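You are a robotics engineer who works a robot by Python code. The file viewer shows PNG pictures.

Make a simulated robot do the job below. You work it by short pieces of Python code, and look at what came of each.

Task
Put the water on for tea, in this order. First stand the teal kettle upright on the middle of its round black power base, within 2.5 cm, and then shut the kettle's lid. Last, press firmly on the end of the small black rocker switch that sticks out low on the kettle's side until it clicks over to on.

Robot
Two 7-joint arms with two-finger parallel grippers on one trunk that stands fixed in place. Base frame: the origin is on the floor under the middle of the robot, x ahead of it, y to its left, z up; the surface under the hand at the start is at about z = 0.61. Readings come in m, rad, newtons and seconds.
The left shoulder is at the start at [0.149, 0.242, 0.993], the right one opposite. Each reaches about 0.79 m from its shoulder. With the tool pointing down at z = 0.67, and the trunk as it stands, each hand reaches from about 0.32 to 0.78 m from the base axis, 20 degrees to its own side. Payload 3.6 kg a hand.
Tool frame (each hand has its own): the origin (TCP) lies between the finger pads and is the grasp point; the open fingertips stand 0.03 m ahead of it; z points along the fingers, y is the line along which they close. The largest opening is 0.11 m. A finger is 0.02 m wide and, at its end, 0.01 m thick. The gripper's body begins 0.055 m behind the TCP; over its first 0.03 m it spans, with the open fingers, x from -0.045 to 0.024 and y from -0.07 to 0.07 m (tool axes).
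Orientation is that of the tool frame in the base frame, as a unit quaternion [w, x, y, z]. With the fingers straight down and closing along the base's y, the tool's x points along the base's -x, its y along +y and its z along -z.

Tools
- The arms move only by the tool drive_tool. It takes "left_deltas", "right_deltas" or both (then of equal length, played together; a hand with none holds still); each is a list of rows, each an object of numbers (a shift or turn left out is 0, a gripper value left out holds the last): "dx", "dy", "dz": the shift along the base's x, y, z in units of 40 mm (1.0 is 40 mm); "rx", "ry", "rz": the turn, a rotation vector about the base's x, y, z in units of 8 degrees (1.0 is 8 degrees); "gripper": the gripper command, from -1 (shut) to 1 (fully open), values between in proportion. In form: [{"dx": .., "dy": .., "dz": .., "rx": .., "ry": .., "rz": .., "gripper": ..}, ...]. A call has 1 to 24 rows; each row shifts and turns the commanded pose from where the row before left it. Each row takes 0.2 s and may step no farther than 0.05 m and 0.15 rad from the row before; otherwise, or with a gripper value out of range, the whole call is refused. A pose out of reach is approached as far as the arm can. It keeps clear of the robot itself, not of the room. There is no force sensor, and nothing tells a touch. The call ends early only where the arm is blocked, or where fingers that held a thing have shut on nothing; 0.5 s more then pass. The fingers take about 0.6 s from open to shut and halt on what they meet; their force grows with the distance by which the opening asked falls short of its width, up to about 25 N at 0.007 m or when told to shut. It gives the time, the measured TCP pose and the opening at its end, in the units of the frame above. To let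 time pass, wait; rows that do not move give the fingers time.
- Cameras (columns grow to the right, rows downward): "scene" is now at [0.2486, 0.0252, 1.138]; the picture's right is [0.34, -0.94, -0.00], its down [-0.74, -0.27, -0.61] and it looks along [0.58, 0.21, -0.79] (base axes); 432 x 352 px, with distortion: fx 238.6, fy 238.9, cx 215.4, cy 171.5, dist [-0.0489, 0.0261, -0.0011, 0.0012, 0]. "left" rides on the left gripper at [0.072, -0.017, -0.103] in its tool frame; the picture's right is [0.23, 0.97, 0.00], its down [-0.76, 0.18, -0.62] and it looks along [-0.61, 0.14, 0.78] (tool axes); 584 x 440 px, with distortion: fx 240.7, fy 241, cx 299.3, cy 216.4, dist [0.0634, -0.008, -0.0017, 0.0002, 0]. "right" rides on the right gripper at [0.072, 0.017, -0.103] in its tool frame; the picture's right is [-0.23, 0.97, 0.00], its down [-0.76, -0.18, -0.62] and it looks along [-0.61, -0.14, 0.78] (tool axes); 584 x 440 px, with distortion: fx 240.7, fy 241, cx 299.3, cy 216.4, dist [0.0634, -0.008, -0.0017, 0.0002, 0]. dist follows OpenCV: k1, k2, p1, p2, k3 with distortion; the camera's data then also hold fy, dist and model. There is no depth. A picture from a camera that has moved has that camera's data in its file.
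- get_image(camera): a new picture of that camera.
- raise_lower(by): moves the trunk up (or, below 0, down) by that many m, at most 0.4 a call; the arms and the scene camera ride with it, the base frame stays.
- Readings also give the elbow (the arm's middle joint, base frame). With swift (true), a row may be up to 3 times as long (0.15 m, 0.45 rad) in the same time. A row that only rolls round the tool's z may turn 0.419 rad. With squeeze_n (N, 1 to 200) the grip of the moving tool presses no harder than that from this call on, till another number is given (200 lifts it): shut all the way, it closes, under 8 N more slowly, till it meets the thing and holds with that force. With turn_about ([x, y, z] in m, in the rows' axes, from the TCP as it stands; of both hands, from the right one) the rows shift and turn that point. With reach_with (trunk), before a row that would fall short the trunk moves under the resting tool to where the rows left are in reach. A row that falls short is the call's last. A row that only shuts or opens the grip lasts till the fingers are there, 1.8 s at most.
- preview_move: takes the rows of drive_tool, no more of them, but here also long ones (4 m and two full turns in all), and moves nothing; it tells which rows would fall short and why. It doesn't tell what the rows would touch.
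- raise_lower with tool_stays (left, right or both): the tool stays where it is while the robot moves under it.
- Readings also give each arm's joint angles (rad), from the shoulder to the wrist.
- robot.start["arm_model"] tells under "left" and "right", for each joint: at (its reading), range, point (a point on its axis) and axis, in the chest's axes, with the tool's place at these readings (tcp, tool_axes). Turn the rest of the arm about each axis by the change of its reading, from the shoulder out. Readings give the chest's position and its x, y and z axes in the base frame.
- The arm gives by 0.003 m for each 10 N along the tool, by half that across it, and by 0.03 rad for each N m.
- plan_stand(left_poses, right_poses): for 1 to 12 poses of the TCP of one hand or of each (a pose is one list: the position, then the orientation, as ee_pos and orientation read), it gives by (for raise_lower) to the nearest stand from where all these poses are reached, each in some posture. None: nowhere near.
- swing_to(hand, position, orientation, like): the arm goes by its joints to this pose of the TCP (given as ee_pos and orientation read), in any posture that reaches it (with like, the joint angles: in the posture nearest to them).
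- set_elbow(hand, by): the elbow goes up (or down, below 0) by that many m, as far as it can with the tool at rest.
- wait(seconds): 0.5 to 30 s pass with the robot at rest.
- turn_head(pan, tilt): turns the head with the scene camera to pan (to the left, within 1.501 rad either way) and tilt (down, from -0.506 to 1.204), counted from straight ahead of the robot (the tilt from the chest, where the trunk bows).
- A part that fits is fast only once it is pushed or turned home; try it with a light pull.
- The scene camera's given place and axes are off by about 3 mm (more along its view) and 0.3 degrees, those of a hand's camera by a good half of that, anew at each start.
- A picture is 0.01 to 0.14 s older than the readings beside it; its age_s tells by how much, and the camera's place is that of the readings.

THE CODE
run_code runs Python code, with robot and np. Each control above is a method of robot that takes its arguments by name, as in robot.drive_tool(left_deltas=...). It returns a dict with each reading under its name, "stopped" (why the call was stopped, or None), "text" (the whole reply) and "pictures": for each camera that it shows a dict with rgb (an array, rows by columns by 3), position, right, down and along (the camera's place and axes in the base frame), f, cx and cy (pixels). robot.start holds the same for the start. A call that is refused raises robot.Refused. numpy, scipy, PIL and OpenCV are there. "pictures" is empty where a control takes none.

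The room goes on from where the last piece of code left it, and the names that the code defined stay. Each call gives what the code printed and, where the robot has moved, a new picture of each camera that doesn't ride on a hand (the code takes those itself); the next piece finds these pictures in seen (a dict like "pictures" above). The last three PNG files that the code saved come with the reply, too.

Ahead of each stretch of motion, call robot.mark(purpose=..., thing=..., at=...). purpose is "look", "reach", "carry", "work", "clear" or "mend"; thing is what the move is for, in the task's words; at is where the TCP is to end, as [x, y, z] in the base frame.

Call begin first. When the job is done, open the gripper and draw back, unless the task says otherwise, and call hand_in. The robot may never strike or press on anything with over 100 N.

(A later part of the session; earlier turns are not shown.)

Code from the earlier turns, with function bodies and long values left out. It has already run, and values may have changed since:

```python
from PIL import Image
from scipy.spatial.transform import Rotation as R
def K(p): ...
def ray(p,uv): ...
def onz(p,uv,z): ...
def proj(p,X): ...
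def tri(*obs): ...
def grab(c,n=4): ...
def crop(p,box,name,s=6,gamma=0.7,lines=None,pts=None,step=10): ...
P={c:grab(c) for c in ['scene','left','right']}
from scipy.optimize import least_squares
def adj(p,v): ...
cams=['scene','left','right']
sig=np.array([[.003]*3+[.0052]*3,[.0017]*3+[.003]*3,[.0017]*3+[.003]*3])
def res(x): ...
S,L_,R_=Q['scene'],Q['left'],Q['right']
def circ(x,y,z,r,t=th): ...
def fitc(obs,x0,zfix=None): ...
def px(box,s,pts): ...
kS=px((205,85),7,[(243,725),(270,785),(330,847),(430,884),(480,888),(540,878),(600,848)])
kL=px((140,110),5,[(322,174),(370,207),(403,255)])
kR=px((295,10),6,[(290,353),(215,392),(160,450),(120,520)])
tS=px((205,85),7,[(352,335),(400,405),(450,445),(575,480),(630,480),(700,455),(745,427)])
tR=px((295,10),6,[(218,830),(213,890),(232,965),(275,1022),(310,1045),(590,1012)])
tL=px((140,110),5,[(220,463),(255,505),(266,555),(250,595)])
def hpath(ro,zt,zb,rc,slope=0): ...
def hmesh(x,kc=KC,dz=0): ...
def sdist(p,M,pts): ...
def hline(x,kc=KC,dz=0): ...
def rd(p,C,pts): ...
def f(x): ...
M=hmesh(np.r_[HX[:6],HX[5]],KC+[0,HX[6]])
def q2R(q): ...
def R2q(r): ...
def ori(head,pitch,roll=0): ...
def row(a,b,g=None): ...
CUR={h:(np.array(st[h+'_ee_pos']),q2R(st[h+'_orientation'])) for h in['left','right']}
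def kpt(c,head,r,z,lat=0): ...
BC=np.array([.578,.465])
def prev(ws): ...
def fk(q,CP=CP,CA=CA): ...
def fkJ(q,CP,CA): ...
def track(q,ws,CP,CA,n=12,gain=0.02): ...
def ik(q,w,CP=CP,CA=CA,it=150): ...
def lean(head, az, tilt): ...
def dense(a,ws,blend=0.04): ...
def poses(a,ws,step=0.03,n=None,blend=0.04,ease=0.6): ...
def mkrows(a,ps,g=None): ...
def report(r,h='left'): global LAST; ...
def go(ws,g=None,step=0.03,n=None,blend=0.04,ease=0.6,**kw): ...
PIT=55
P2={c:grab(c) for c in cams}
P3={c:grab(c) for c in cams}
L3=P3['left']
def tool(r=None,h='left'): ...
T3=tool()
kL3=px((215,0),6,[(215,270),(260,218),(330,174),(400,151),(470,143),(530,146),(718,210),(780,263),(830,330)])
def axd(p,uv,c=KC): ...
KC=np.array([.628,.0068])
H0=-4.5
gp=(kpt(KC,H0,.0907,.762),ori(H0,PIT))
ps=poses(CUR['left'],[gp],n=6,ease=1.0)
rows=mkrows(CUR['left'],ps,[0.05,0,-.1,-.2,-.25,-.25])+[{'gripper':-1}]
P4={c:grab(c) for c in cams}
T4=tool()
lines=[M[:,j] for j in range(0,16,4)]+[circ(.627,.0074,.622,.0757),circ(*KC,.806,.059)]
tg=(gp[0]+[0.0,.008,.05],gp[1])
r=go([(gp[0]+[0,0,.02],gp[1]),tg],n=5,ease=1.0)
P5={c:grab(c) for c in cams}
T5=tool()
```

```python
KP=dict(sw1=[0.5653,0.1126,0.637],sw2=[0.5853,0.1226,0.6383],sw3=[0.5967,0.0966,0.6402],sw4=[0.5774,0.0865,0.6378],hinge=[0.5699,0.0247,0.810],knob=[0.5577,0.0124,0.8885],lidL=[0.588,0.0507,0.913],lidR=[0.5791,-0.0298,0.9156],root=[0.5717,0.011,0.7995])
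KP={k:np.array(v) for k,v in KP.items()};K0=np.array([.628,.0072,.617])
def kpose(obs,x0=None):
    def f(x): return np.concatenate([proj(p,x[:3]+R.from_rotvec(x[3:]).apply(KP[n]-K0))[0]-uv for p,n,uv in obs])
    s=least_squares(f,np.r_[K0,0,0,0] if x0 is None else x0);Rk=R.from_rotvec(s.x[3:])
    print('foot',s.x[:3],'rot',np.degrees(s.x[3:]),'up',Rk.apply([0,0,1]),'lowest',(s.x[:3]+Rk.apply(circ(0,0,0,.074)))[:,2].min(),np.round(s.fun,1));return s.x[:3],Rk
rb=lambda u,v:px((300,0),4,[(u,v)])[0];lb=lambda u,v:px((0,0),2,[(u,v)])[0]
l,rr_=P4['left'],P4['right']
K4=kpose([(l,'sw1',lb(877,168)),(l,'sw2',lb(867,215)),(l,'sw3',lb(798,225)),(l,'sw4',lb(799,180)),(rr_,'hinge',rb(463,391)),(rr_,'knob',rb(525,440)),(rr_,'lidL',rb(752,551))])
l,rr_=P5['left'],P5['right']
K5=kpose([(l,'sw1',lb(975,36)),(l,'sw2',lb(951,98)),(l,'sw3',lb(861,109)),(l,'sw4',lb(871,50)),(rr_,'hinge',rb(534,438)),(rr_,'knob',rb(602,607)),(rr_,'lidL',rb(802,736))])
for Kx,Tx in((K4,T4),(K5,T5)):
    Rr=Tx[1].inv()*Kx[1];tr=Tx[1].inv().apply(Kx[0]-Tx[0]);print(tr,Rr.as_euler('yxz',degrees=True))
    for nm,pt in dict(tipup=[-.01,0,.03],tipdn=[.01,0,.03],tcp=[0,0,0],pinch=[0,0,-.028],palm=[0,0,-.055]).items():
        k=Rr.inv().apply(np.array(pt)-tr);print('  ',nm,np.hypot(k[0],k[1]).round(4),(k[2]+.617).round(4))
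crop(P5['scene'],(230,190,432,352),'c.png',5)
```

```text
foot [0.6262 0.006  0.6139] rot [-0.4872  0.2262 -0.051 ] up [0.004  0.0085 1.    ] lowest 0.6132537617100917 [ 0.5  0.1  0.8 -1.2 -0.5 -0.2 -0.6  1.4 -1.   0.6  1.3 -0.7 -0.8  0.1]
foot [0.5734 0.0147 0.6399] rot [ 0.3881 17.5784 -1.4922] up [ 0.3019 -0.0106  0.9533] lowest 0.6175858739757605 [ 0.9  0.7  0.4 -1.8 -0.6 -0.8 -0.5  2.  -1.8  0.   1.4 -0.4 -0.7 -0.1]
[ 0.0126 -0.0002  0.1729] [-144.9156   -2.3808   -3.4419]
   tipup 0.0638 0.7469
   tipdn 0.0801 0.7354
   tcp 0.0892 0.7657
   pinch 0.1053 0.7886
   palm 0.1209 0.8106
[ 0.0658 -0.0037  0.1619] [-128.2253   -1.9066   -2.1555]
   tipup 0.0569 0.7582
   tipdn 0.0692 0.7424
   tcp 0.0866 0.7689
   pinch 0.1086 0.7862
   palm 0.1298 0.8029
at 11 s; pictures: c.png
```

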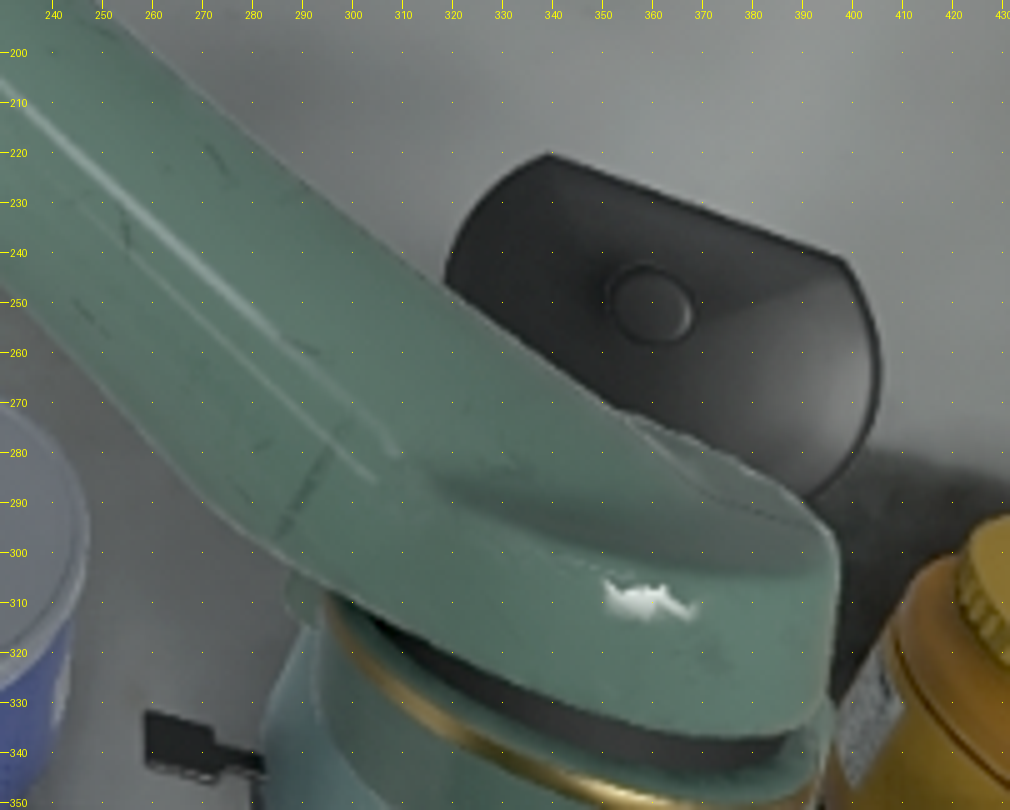

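```python
def rel(Kx,Tx): return Tx[1].inv().apply(Kx[0]-Tx[0]),Tx[1].inv()*Kx[1]
REL=rel(K5,T5)
def hand_for(foot,yaw,tilt=0,REL_=None):
    tr,Rr=REL_ or REL
    Rk=R.from_euler('z',yaw,degrees=True)*R.from_euler('y',tilt,degrees=True);Rt=Rk*Rr.inv()
    return np.array(foot)-Rt.apply(tr),Rt
print(hand_for([.628,.02,.68],0))
for yw in (5,12,18,25):
  for xm in(.62,.65):
    ws=[hand_for([.628,.02,.68],0),hand_for([.635,.06,.765],0),hand_for([xm,.15,.77],yw*.25),hand_for([xm,.24,.77],yw*.5),hand_for([xm,.35,.77],yw*.75),hand_for([.59,.45,.76],yw),hand_for([*BC,.70],yw),hand_for([*BC,.635],yw)]
    print(yw,xm,prev(ws)[:260])
```

```text
(array([0.5417, 0.0266, 0.8319]), Rotation.from_matrix(array([[-0.6173,  0.0494,  0.7851],
                            [ 0.0376,  0.9987, -0.0333],
                            [-0.7858,  0.009 , -0.6184]])))
5 0.62 left hand would fall short: row 4 (row 4: joint 4 at its end (1 is at the shoulder); short by 0.022 m and 0.0 rad; another posture of the arm reaches the last pose; with reach_with the robot looks for a place from which the rows are in reach)
5 0.65 every row is in reach
12 0.62 left hand would fall short: row 5 (row 5: joint 4 at its end (1 is at the shoulder); short by 0.105 m and 0.052 rad; another posture of the arm reaches the last pose; with reach_with the robot looks for a place from which the rows are in reach)
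12 0.65 every row is in reach
18 0.62 left hand would fall short: row 8 (row 8: joint 5 at its end (1 is at the shoulder); short by 0.034 m and 0.017 rad; another posture of the arm reaches the last pose; with reach_with the robot looks for a place from which the rows are in reach)
18 0.65 left hand would fall short: row 8 (row 8: joint 5 at its end (1 is at the shoulder); short by 0.039 m and 0.0 rad; another posture of the arm reaches the last pose; with reach_with the robot looks for a place from which the rows are in reach)
25 0.62 left hand would fall short: row 7, 8 (row 7: joint 4, 5 at its end (1 is at the shoulder); short by 0.017 m and 0.0 rad; another posture of the arm reaches the last pose; with reach_with the robot looks for a place from which the rows are in reach)
25 0.65 left hand would fall short: row 7, 8 (row 7: joint 4, 5 at its end (1 is at the shoulder); short by 0.017 m and 0.0 rad; another posture of the arm reaches the last pose; with reach_with the robot looks for a place from which the rows are in reach)
at 11 s; pictures: scene
```

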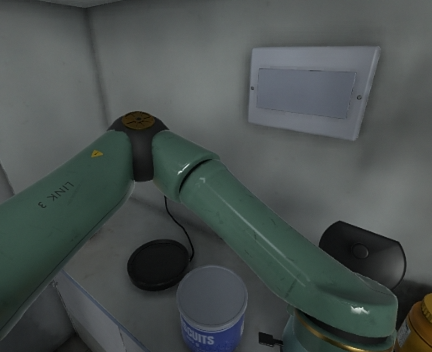

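```python
tg=hand_for([.628,.022,.68],0,-0.7)
robot.mark(purpose='carry',thing='teal kettle',at=list(map(float,tg[0])))
r=go([tg],n=6,ease=1.0)
P6={c:grab(c) for c in cams};T6=tool()
def kpred(T,REL_=None):
    tr,Rr=REL_ or REL;return T[0]+T[1].apply(tr),T[1]*Rr
def kw(Kx,X): return Kx[0]+Kx[1].apply(np.array(X)-K0)
Kp=kpred(T6);pts=kw(Kp,list(KP.values()))
crop(P6['left'],(0,0,584,440),'a.png',2,step=50,pts=pts)
crop(P6['right'],(300,0,584,220),'b.png',4,step=50,pts=pts)
```

```text
stopped None t 13.0 pos [0.5412, 0.0293, 0.8321] err mm [1.3894 0.6579 1.3097] rot err deg [-0.3701 -0.4572  0.1056] grip 0.0239 q [2.37, 0.168, -2.115, 2.224, -2.875, 1.689, -1.433] chest [0.1315, -0.0, 1.0008]
at 13 s; pictures: scene, a.png, b.png
```

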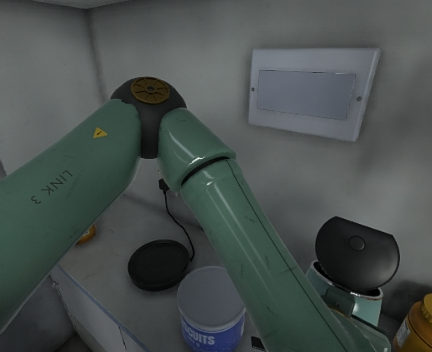

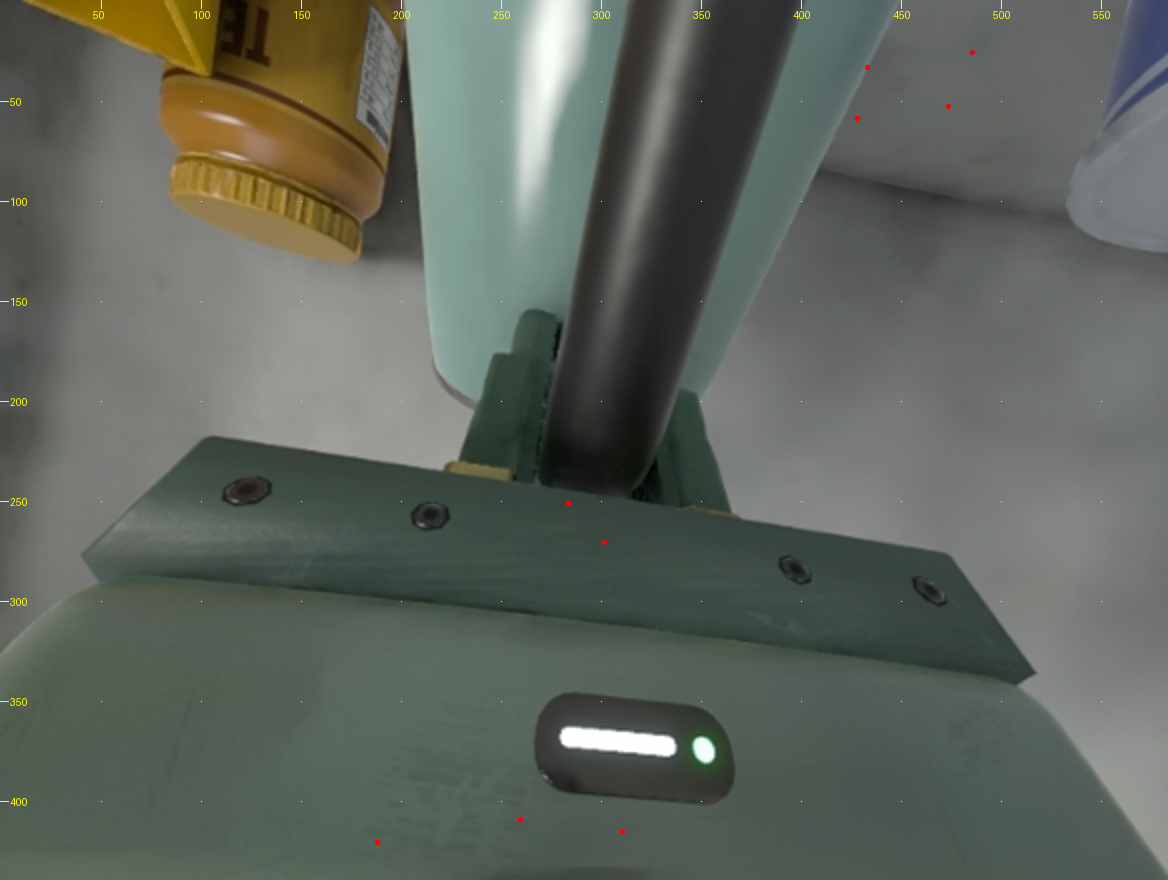

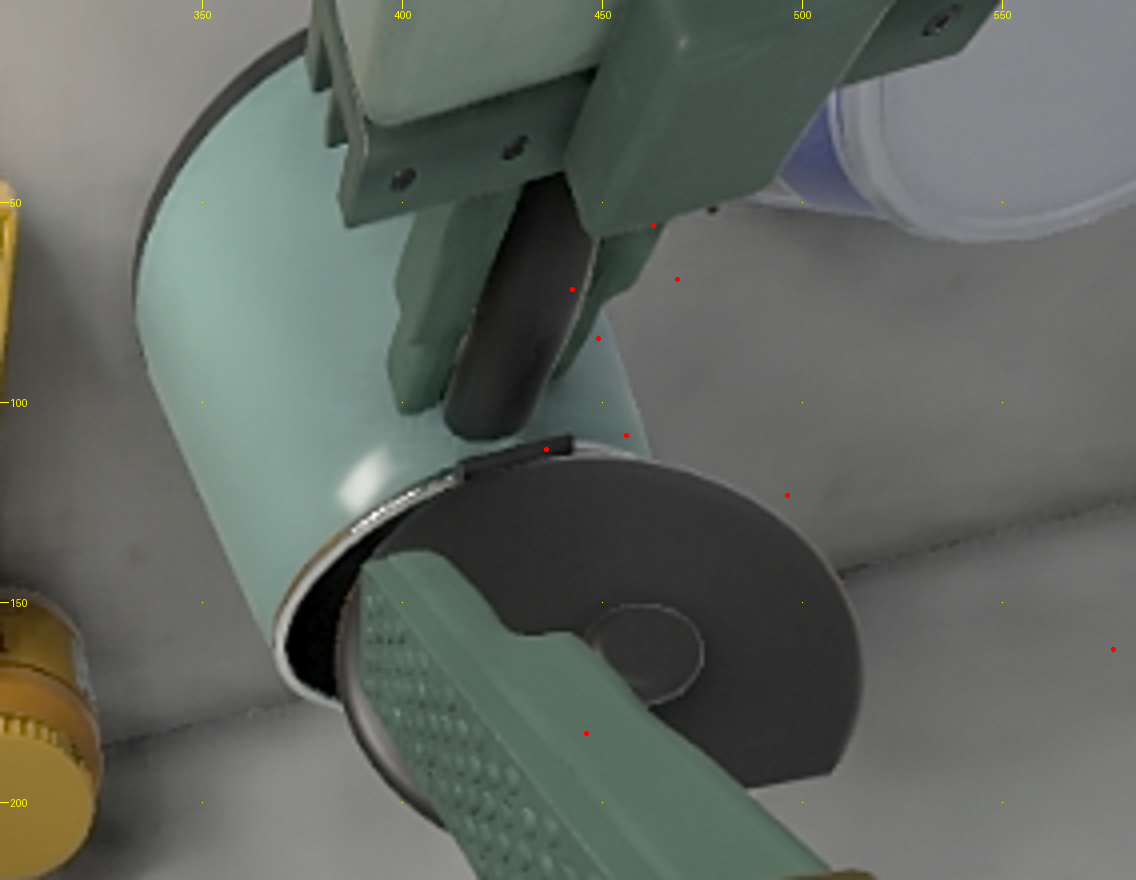

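```python
crop(P6['scene'],(230,190,432,352),'c.png',5)
crop(P2['scene'],(230,190,432,352),'b.png',5,pts=list(KP.values()))
```

```text
at 13 s; pictures: c.png, b.png
```

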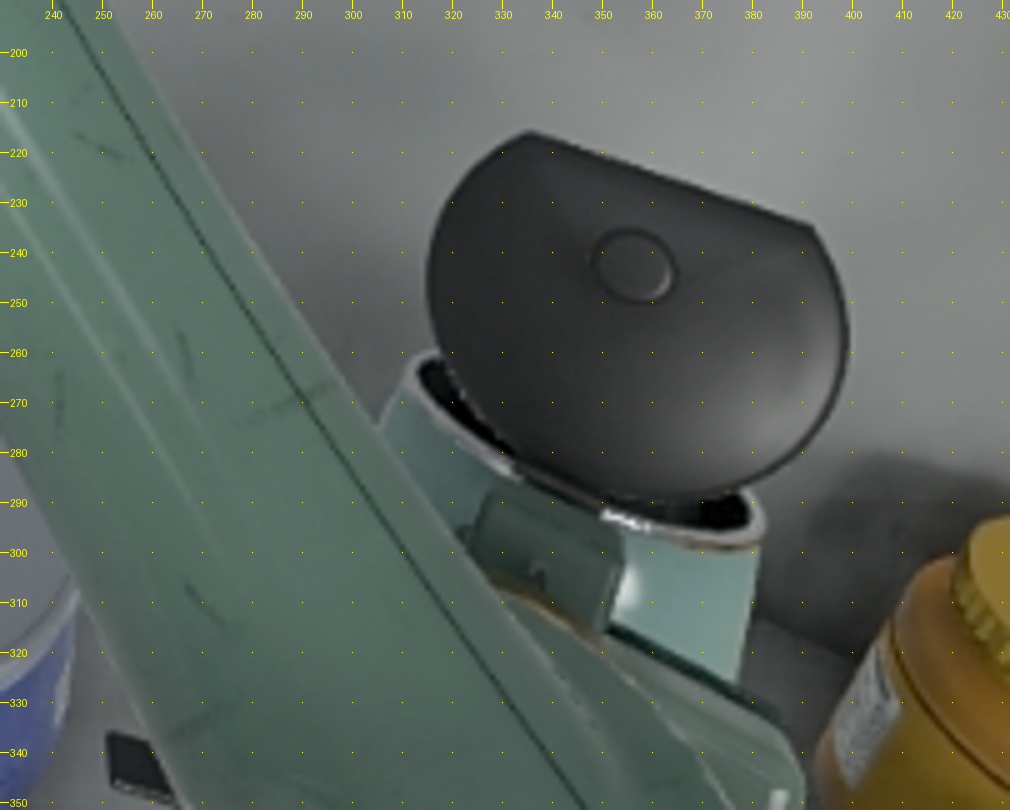

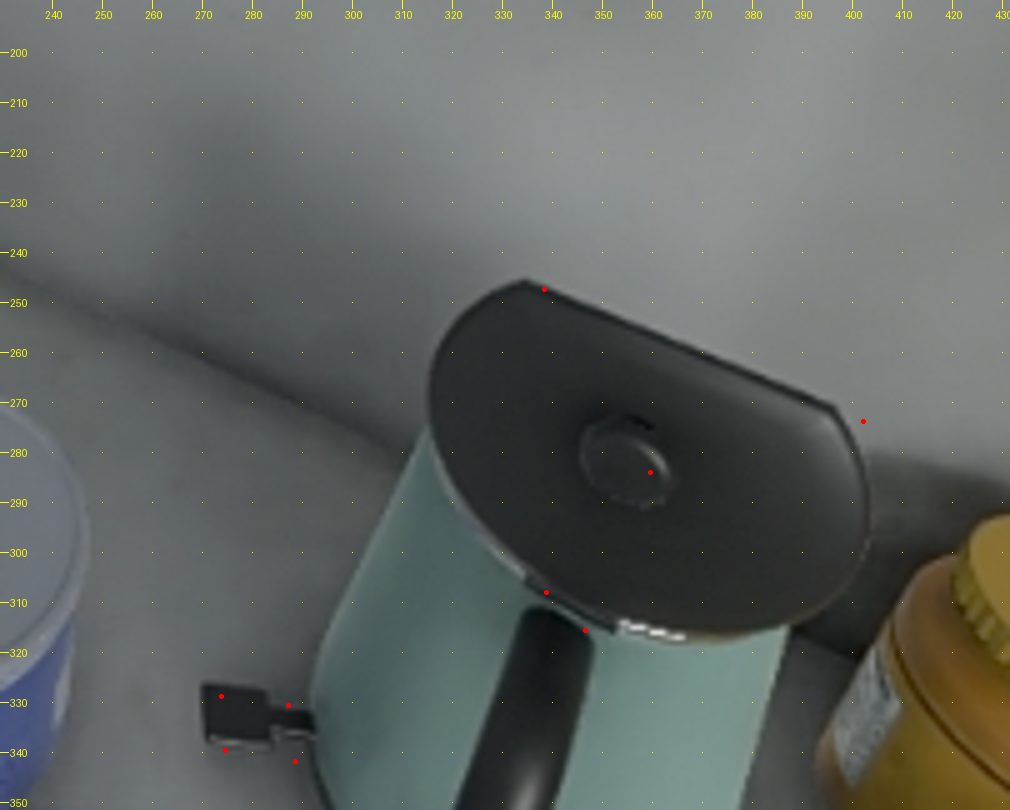

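```python
sb=lambda u,v:px((230,190),5,[(u,v)])[0]
ob=[('lidL',sb(526,279)),('lidR',sb(836,405)),('knob',sb(625,461)),('hinge',sb(524,577)),('sw2',sb(202,684)),('sw1',sb(206,742))]
S2=P2['scene']
extra=[([0.5255,0.2387,0.7314],(212.3,296)),([0.4098,0.4508,0.4085],None)]
def f(v):
    q=adj(S2,v);return np.r_[np.concatenate([proj(q,KP[n])[0]-uv for n,uv in ob])/.7,v/sig[0]]
s=least_squares(f,np.zeros(6));VS=s.x;print(VS,np.round(s.fun,1))
def show_rel(Kx,Tx):
    tr,Rr=rel(Kx,Tx);print(tr,Rr.as_euler('yxz',degrees=True))
    for nm,pt in dict(tipup=[-.01,0,.03],tipdn=[.01,0,.03],tcp=[0,0,0],pinch=[0,0,-.028],palm=[0,0,-.055],palmlow=[.024,0,-.055]).items():
        k=Rr.inv().apply(np.array(pt)-tr);print('  ',nm,np.hypot(k[0],k[1]).round(4),(k[2]+.617).round(4))
sc=adj(P6['scene'],VS);rr_=P6['right']
K6=kpose([(sc,'lidL',sb(530,131)),(sc,'lidR',sb(812,226)),(sc,'knob',sb(634,266)),(sc,'sw2',sb(106,731)),(sc,'sw1',sb(110,785)),(rr_,'hinge',rb(573,441)),(rr_,'knob',rb(648,654)),(rr_,'lidL',rb(831,773))])
show_rel(K6,T6)
```

```text
[ 0.0001 -0.0033 -0.0018 -0.0058 -0.0011 -0.0049] [-0.8 -0.2 -0.1  0.7  0.4 -0.6  0.1  0.8  0.6  0.3  0.4 -0.8  0.  -1.1 -0.6 -1.1 -0.2 -0.9]
foot [0.5445 0.0258 0.6504] rot [ 1.3447 25.4684  0.5268] up [ 0.4301 -0.0207  0.9026] lowest 0.6185078340119073 [-0.5 -0.   0.4 -1.  -0.5 -0.6 -0.1  0.3 -0.2 -0.7 -0.6 -0.6 -0.5 -0.2 -0.1 -0. ]
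[ 0.143  -0.004   0.1122] [-101.5412   -3.0718   -0.7954]
   tipup 0.0501 0.7833
   tipdn 0.0541 0.7637
   tcp 0.0815 0.7795
   pinch 0.1089 0.7851
   palm 0.1353 0.7905
   palmlow 0.1401 0.767
at 13 s; pictures: none, as the robot has not moved
```

```python
def finger(T,w,sgn=-1):
    o=[]
    for x in(-.01,.01):
        o.append(T[0]+T[1].apply([[x,sgn*w/2,-.055],[x,sgn*w/2,.03],[x,sgn*(w/2+.01),.03],[x,sgn*(w/2+.01),0]]))
    o.append(T[0]+T[1].apply([[-.01,sgn*(w/2+.01),.03],[.01,sgn*(w/2+.01),.03]]))
    return o
def kl(Kx): return [kw(Kx,circ(*K0[:2],z,r_)) for z,r_ in((.617,.074),(.73,.0667),(.78,.061),(.806,.059))]
crop(P3['right'],(340,0,480,120),'a.png',7,lines=finger(T3,.0574)+finger(T3,.0574,1))
crop(P4['right'],(340,0,480,120),'b.png',7,lines=finger(T4,.024)+kl(K4))
crop(P6['right'],(340,20,480,140),'c.png',7,lines=finger(T6,.024)+kl(K6))
```

```text
at 13 s; pictures: a.png, b.png, c.png
```

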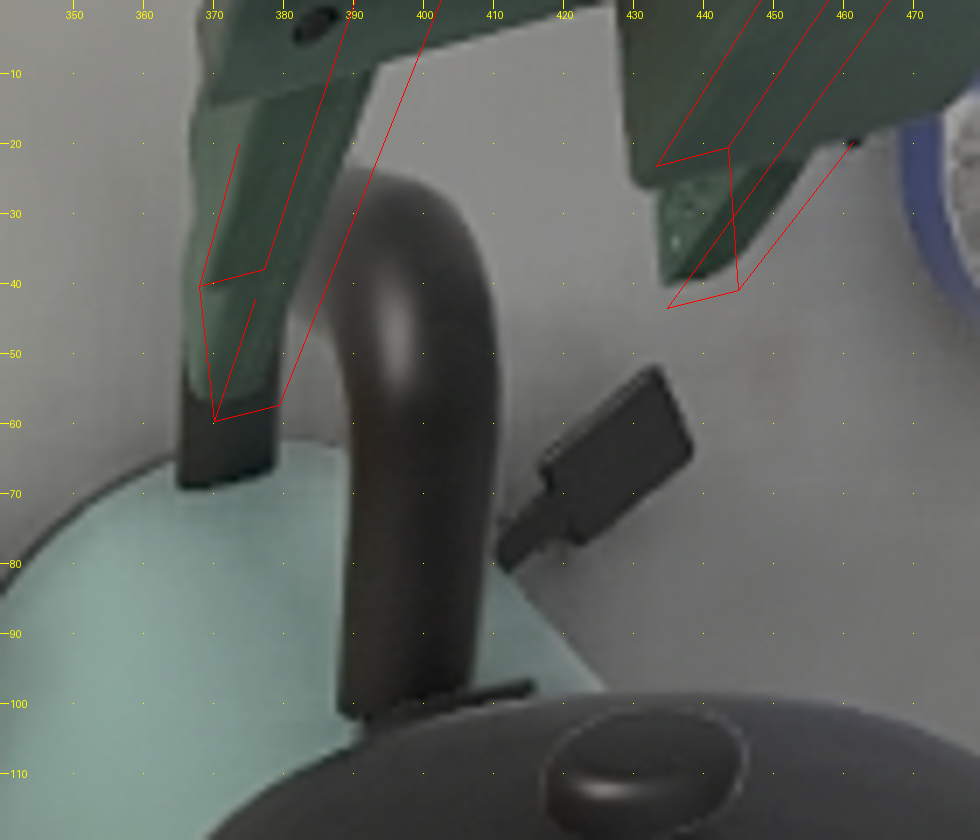

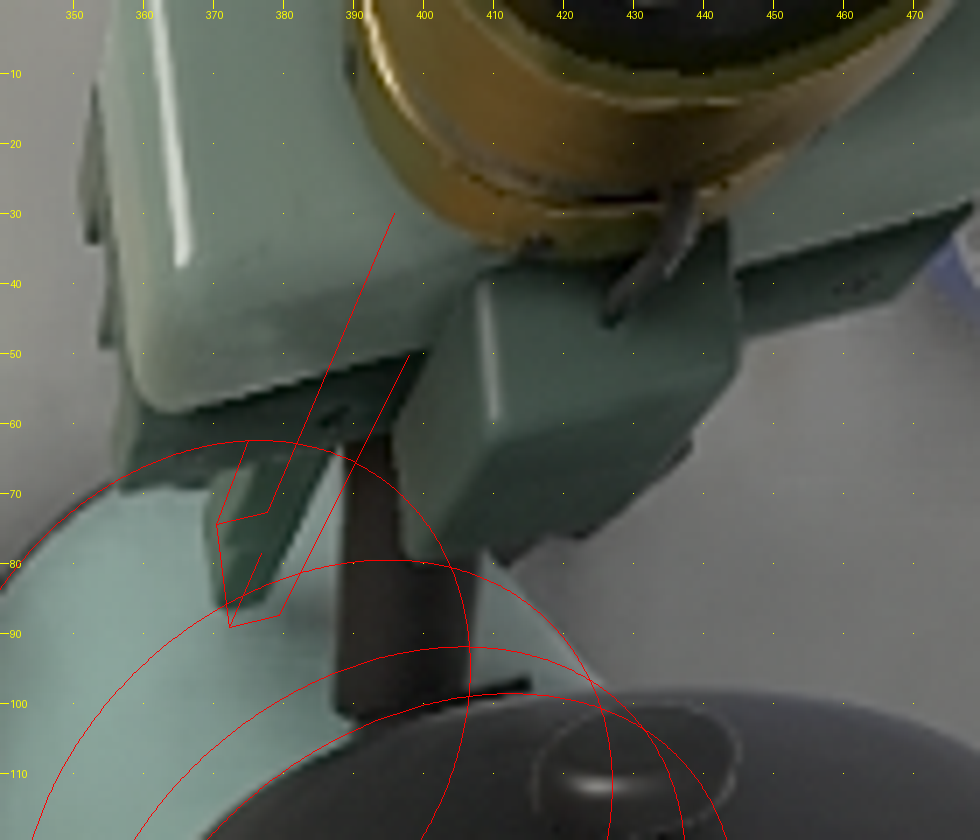

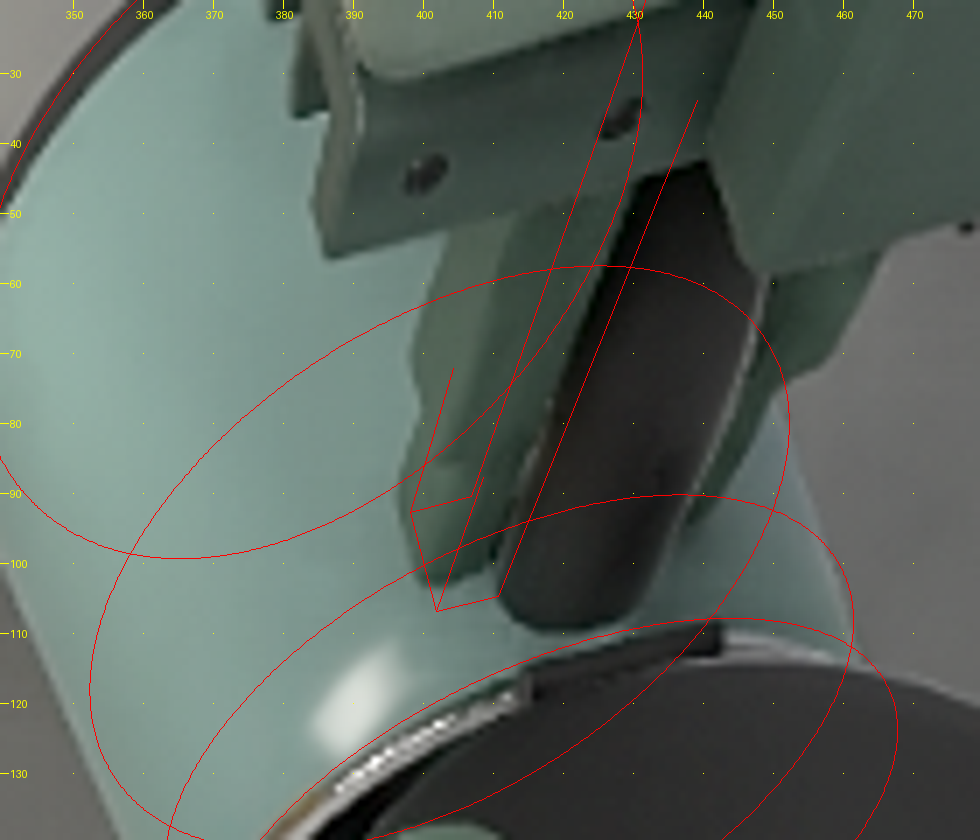

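```python
blk=lambda T:[T[0]+T[1].apply([[-.045,-.017,-.1],[-.045,-.017,-.055],[-.045,.017,-.055],[-.045,.017,-.1]]),T[0]+T[1].apply([[.024,-.055,-.055],[-.024,-.055,-.055],[-.024,.055,-.055]])]
crop(P4['right'],(340,0,480,120),'b.png',6,lines=blk(T4))
crop(P6['right'],(360,0,560,140),'c.png',5,lines=blk(T6))
C0=CUR['left'];pv=np.array([0,0,-.026])
pw=C0[0]+C0[1].apply(pv);ay=C0[1].apply([0,1,0]);ay[2]=0;ay/=np.linalg.norm(ay);HD=np.degrees(np.arctan2(-ay[0],ay[1]))
ring=K6[0]+K6[1].apply(circ(0.004,0,0,.074));edge=ring[ring[:,2].argmin()]
print('pinch',pw,'edge',edge,HD,'pinch at grasp',gp[0]+gp[1].apply(pv))
zg=(gp[0]+gp[1].apply(pv))[2]
angs=np.linspace(0,35,351);zz=[(edge+R.from_rotvec(-np.radians(a)*ay).apply(pw-edge))[2] for a in angs];A=angs[np.argmin(np.abs(np.array(zz)-zg))];print(A)
Rend=ori(HD,60);rv=(Rend*C0[1].inv()).as_rotvec();n=10
ps=[]
for t in np.linspace(0,1,n+1)[1:]:
    u=(1-np.cos(np.pi*t))/2;Rt=R.from_rotvec(rv*u)*C0[1]
    ps.append((edge+R.from_rotvec(-np.radians(A*u)*ay).apply(pw-edge)-Rt.apply(pv),Rt))
print(ps[-1][0]);rows=mkrows(C0,ps);print(robot.preview_move(left_deltas=rows)['text'])
```

```text
pinch [0.5192 0.0295 0.8466] edge [0.6148 0.0224 0.6168] -2.8246666753808856 pinch at grasp [0.5227 0.0151 0.7833]
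25.400000000000002
[0.443  0.0333 0.7608]
every row is in reach
at 13 s; pictures: scene, b.png, c.png
```

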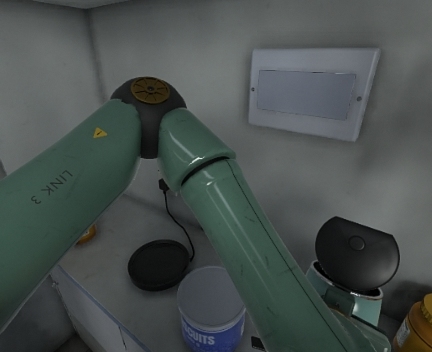

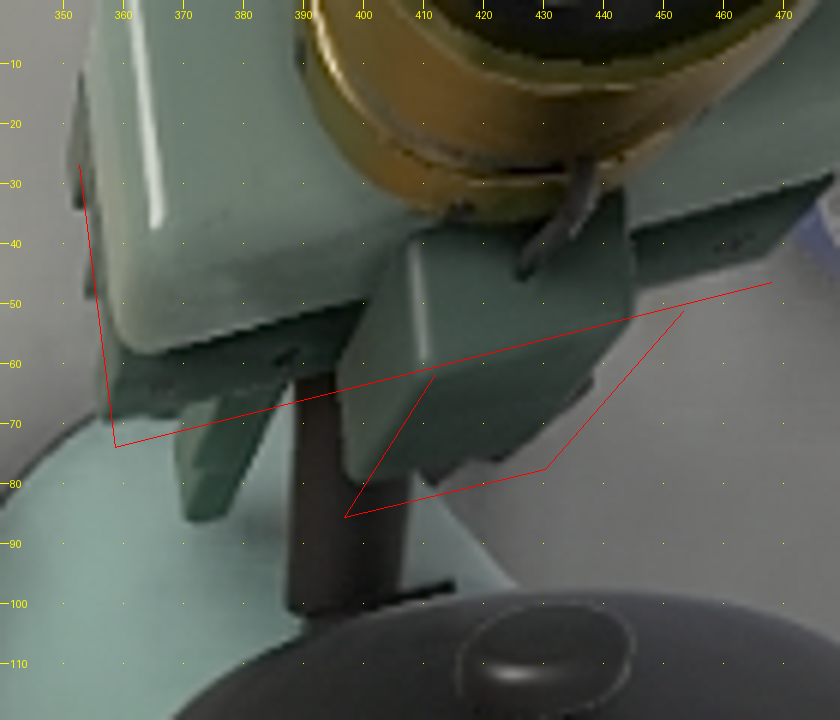

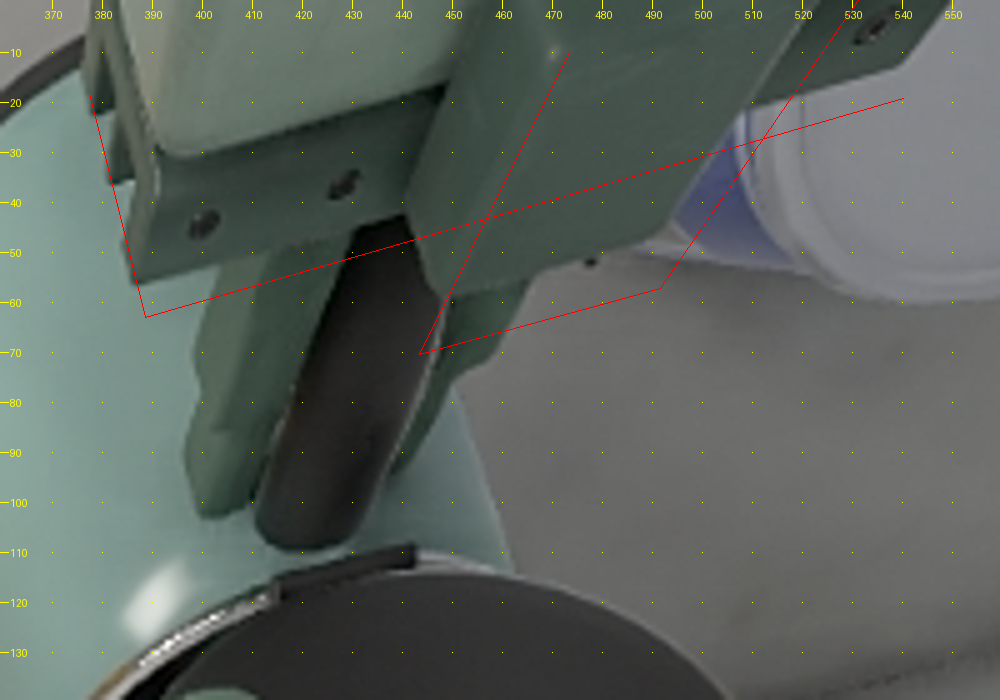

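```python
robot.mark(purpose='mend',thing='teal kettle',at=list(map(float,ps[-1][0])))
r=robot.drive_tool(left_deltas=rows);CUR['left']=ps[-1];report(r)
P7={c:grab(c) for c in cams};T7=tool()
Rb=R.from_rotvec(-np.radians(A)*ay);Kp=(edge+Rb.apply(K6[0]-edge),Rb*K6[1]);pts=kw(Kp,list(KP.values()))
crop(P7['left'],(0,0,584,440),'a.png',2,step=50,pts=pts)
crop(P7['right'],(300,0,584,220),'b.png',4,step=50,pts=pts)
crop(adj(P7['scene'],VS),(230,190,432,352),'c.png',5,pts=pts)
```

```text
stopped None t 15.4 pos [0.4424, 0.0326, 0.7668] err mm [-0.5787 -0.668   6.0329] rot err deg [-0.3861 -0.8424 -0.2384] grip 0.024 q [2.213, 0.176, -2.035, 2.334, -2.635, 1.655, -1.412] chest [0.1308, -0.0002, 1.0015]
at 15 s; pictures: scene, a.png, b.png, c.png
```

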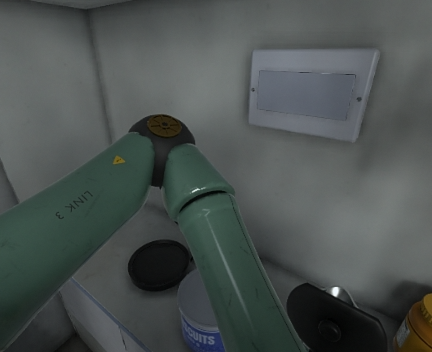

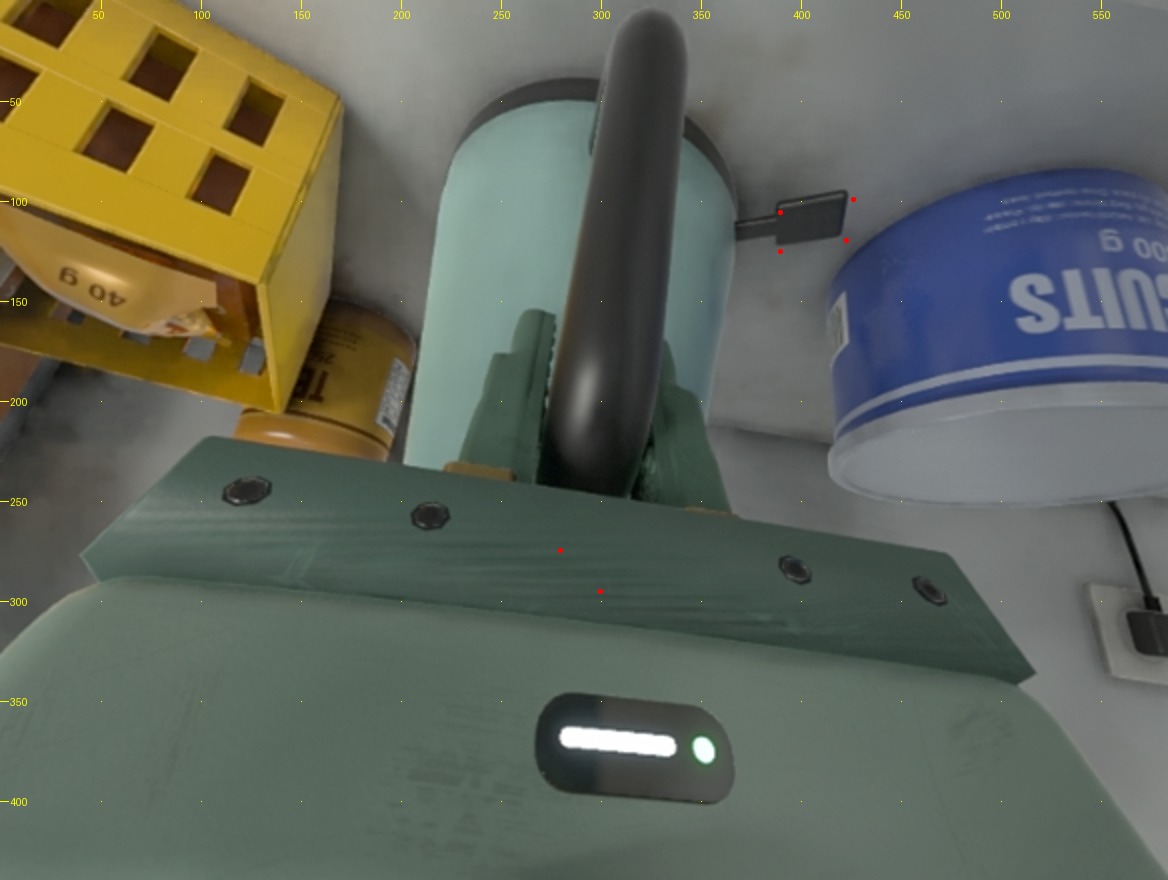

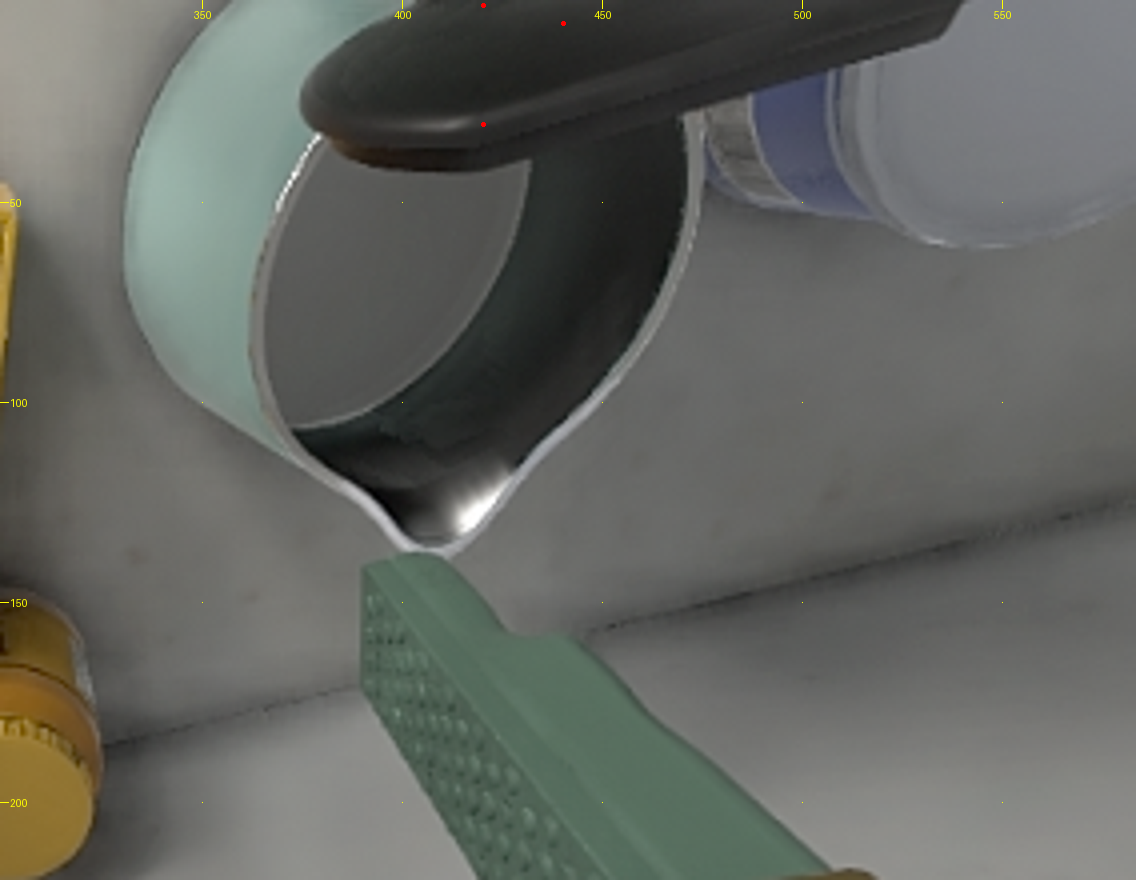

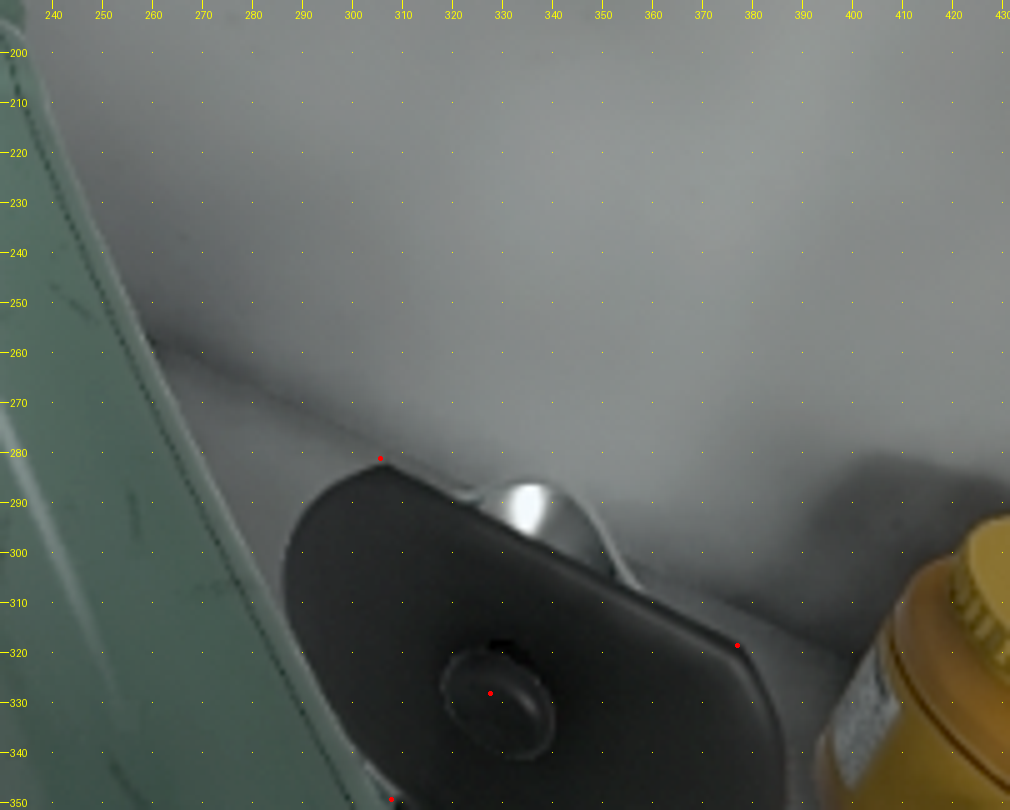

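```python
def side(ps_,box,s,name,gamma=.7):
    ims=[Image.fromarray((255*(p['rgb']/255.)**gamma).astype(np.uint8)).crop(box) for p in ps_];w,h=ims[0].size
    o=Image.new('RGB',(w*s*len(ims),h*s))
    for i,im in enumerate(ims):o.paste(im.resize((w*s,h*s),Image.BICUBIC),(i*w*s,0))
    o.save(name)
def blend(a,b,name,s=2):
    g=lambda p:(255*(p['rgb'].mean(2)/255.)**.7)
    im=Image.fromarray(np.stack([g(a),g(b),g(b)],2).astype(np.uint8));im.resize((im.width*s,im.height*s),Image.BICUBIC).save(name)
blend(P3['right'],P7['right'],'a.png');blend(P3['scene'],P7['scene'],'b.png',3);blend(P3['scene'],P6['scene'],'c.png',3)
l=P7['left'];sc=adj(P7['scene'],VS);rr_=P7['right']
K7=kpose([(l,'sw1',lb(847,192)),(l,'sw2',lb(841,235)),(l,'sw3',lb(776,245)),(l,'sw4',lb(777,204)),(sc,'lidL',sb(385,463)),(sc,'lidR',sb(740,650)),(sc,'knob',sb(498,704)),(rr_,'lidR',rb(478,126))],np.r_[Kp[0],0,0,0])
show_rel(K7,T7)
print(kw(K7,KP['sw2']),kw(K6,KP['sw2']),kw(K5,KP['sw2']))
```

```text
foot [0.535  0.0227 0.6155] rot [-0.4644  0.4665  0.3752] up [0.0081 0.0081 0.9999] lowest 0.6146576617018891 [ 0.7  0.   0.3 -0.7 -0.2 -0.  -1.   0.7 -0.4  0.2  0.3  0.1 -0.6 -0.9 -0.5 -0.2]
[-0.0022 -0.004   0.1776] [-148.7388   -1.6611   -3.0182]
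   tipup 0.0701 0.7472
   tipdn 0.0872 0.7368
   tcp 0.0942 0.7676
   pinch 0.1088 0.7915
   palm 0.1228 0.8146
   palmlow 0.1433 0.8021
[0.4917 0.138  0.6362] [0.5147 0.1401 0.6908] [0.5422 0.1308 0.6735]
at 15 s; pictures: a.png, b.png, c.png
```

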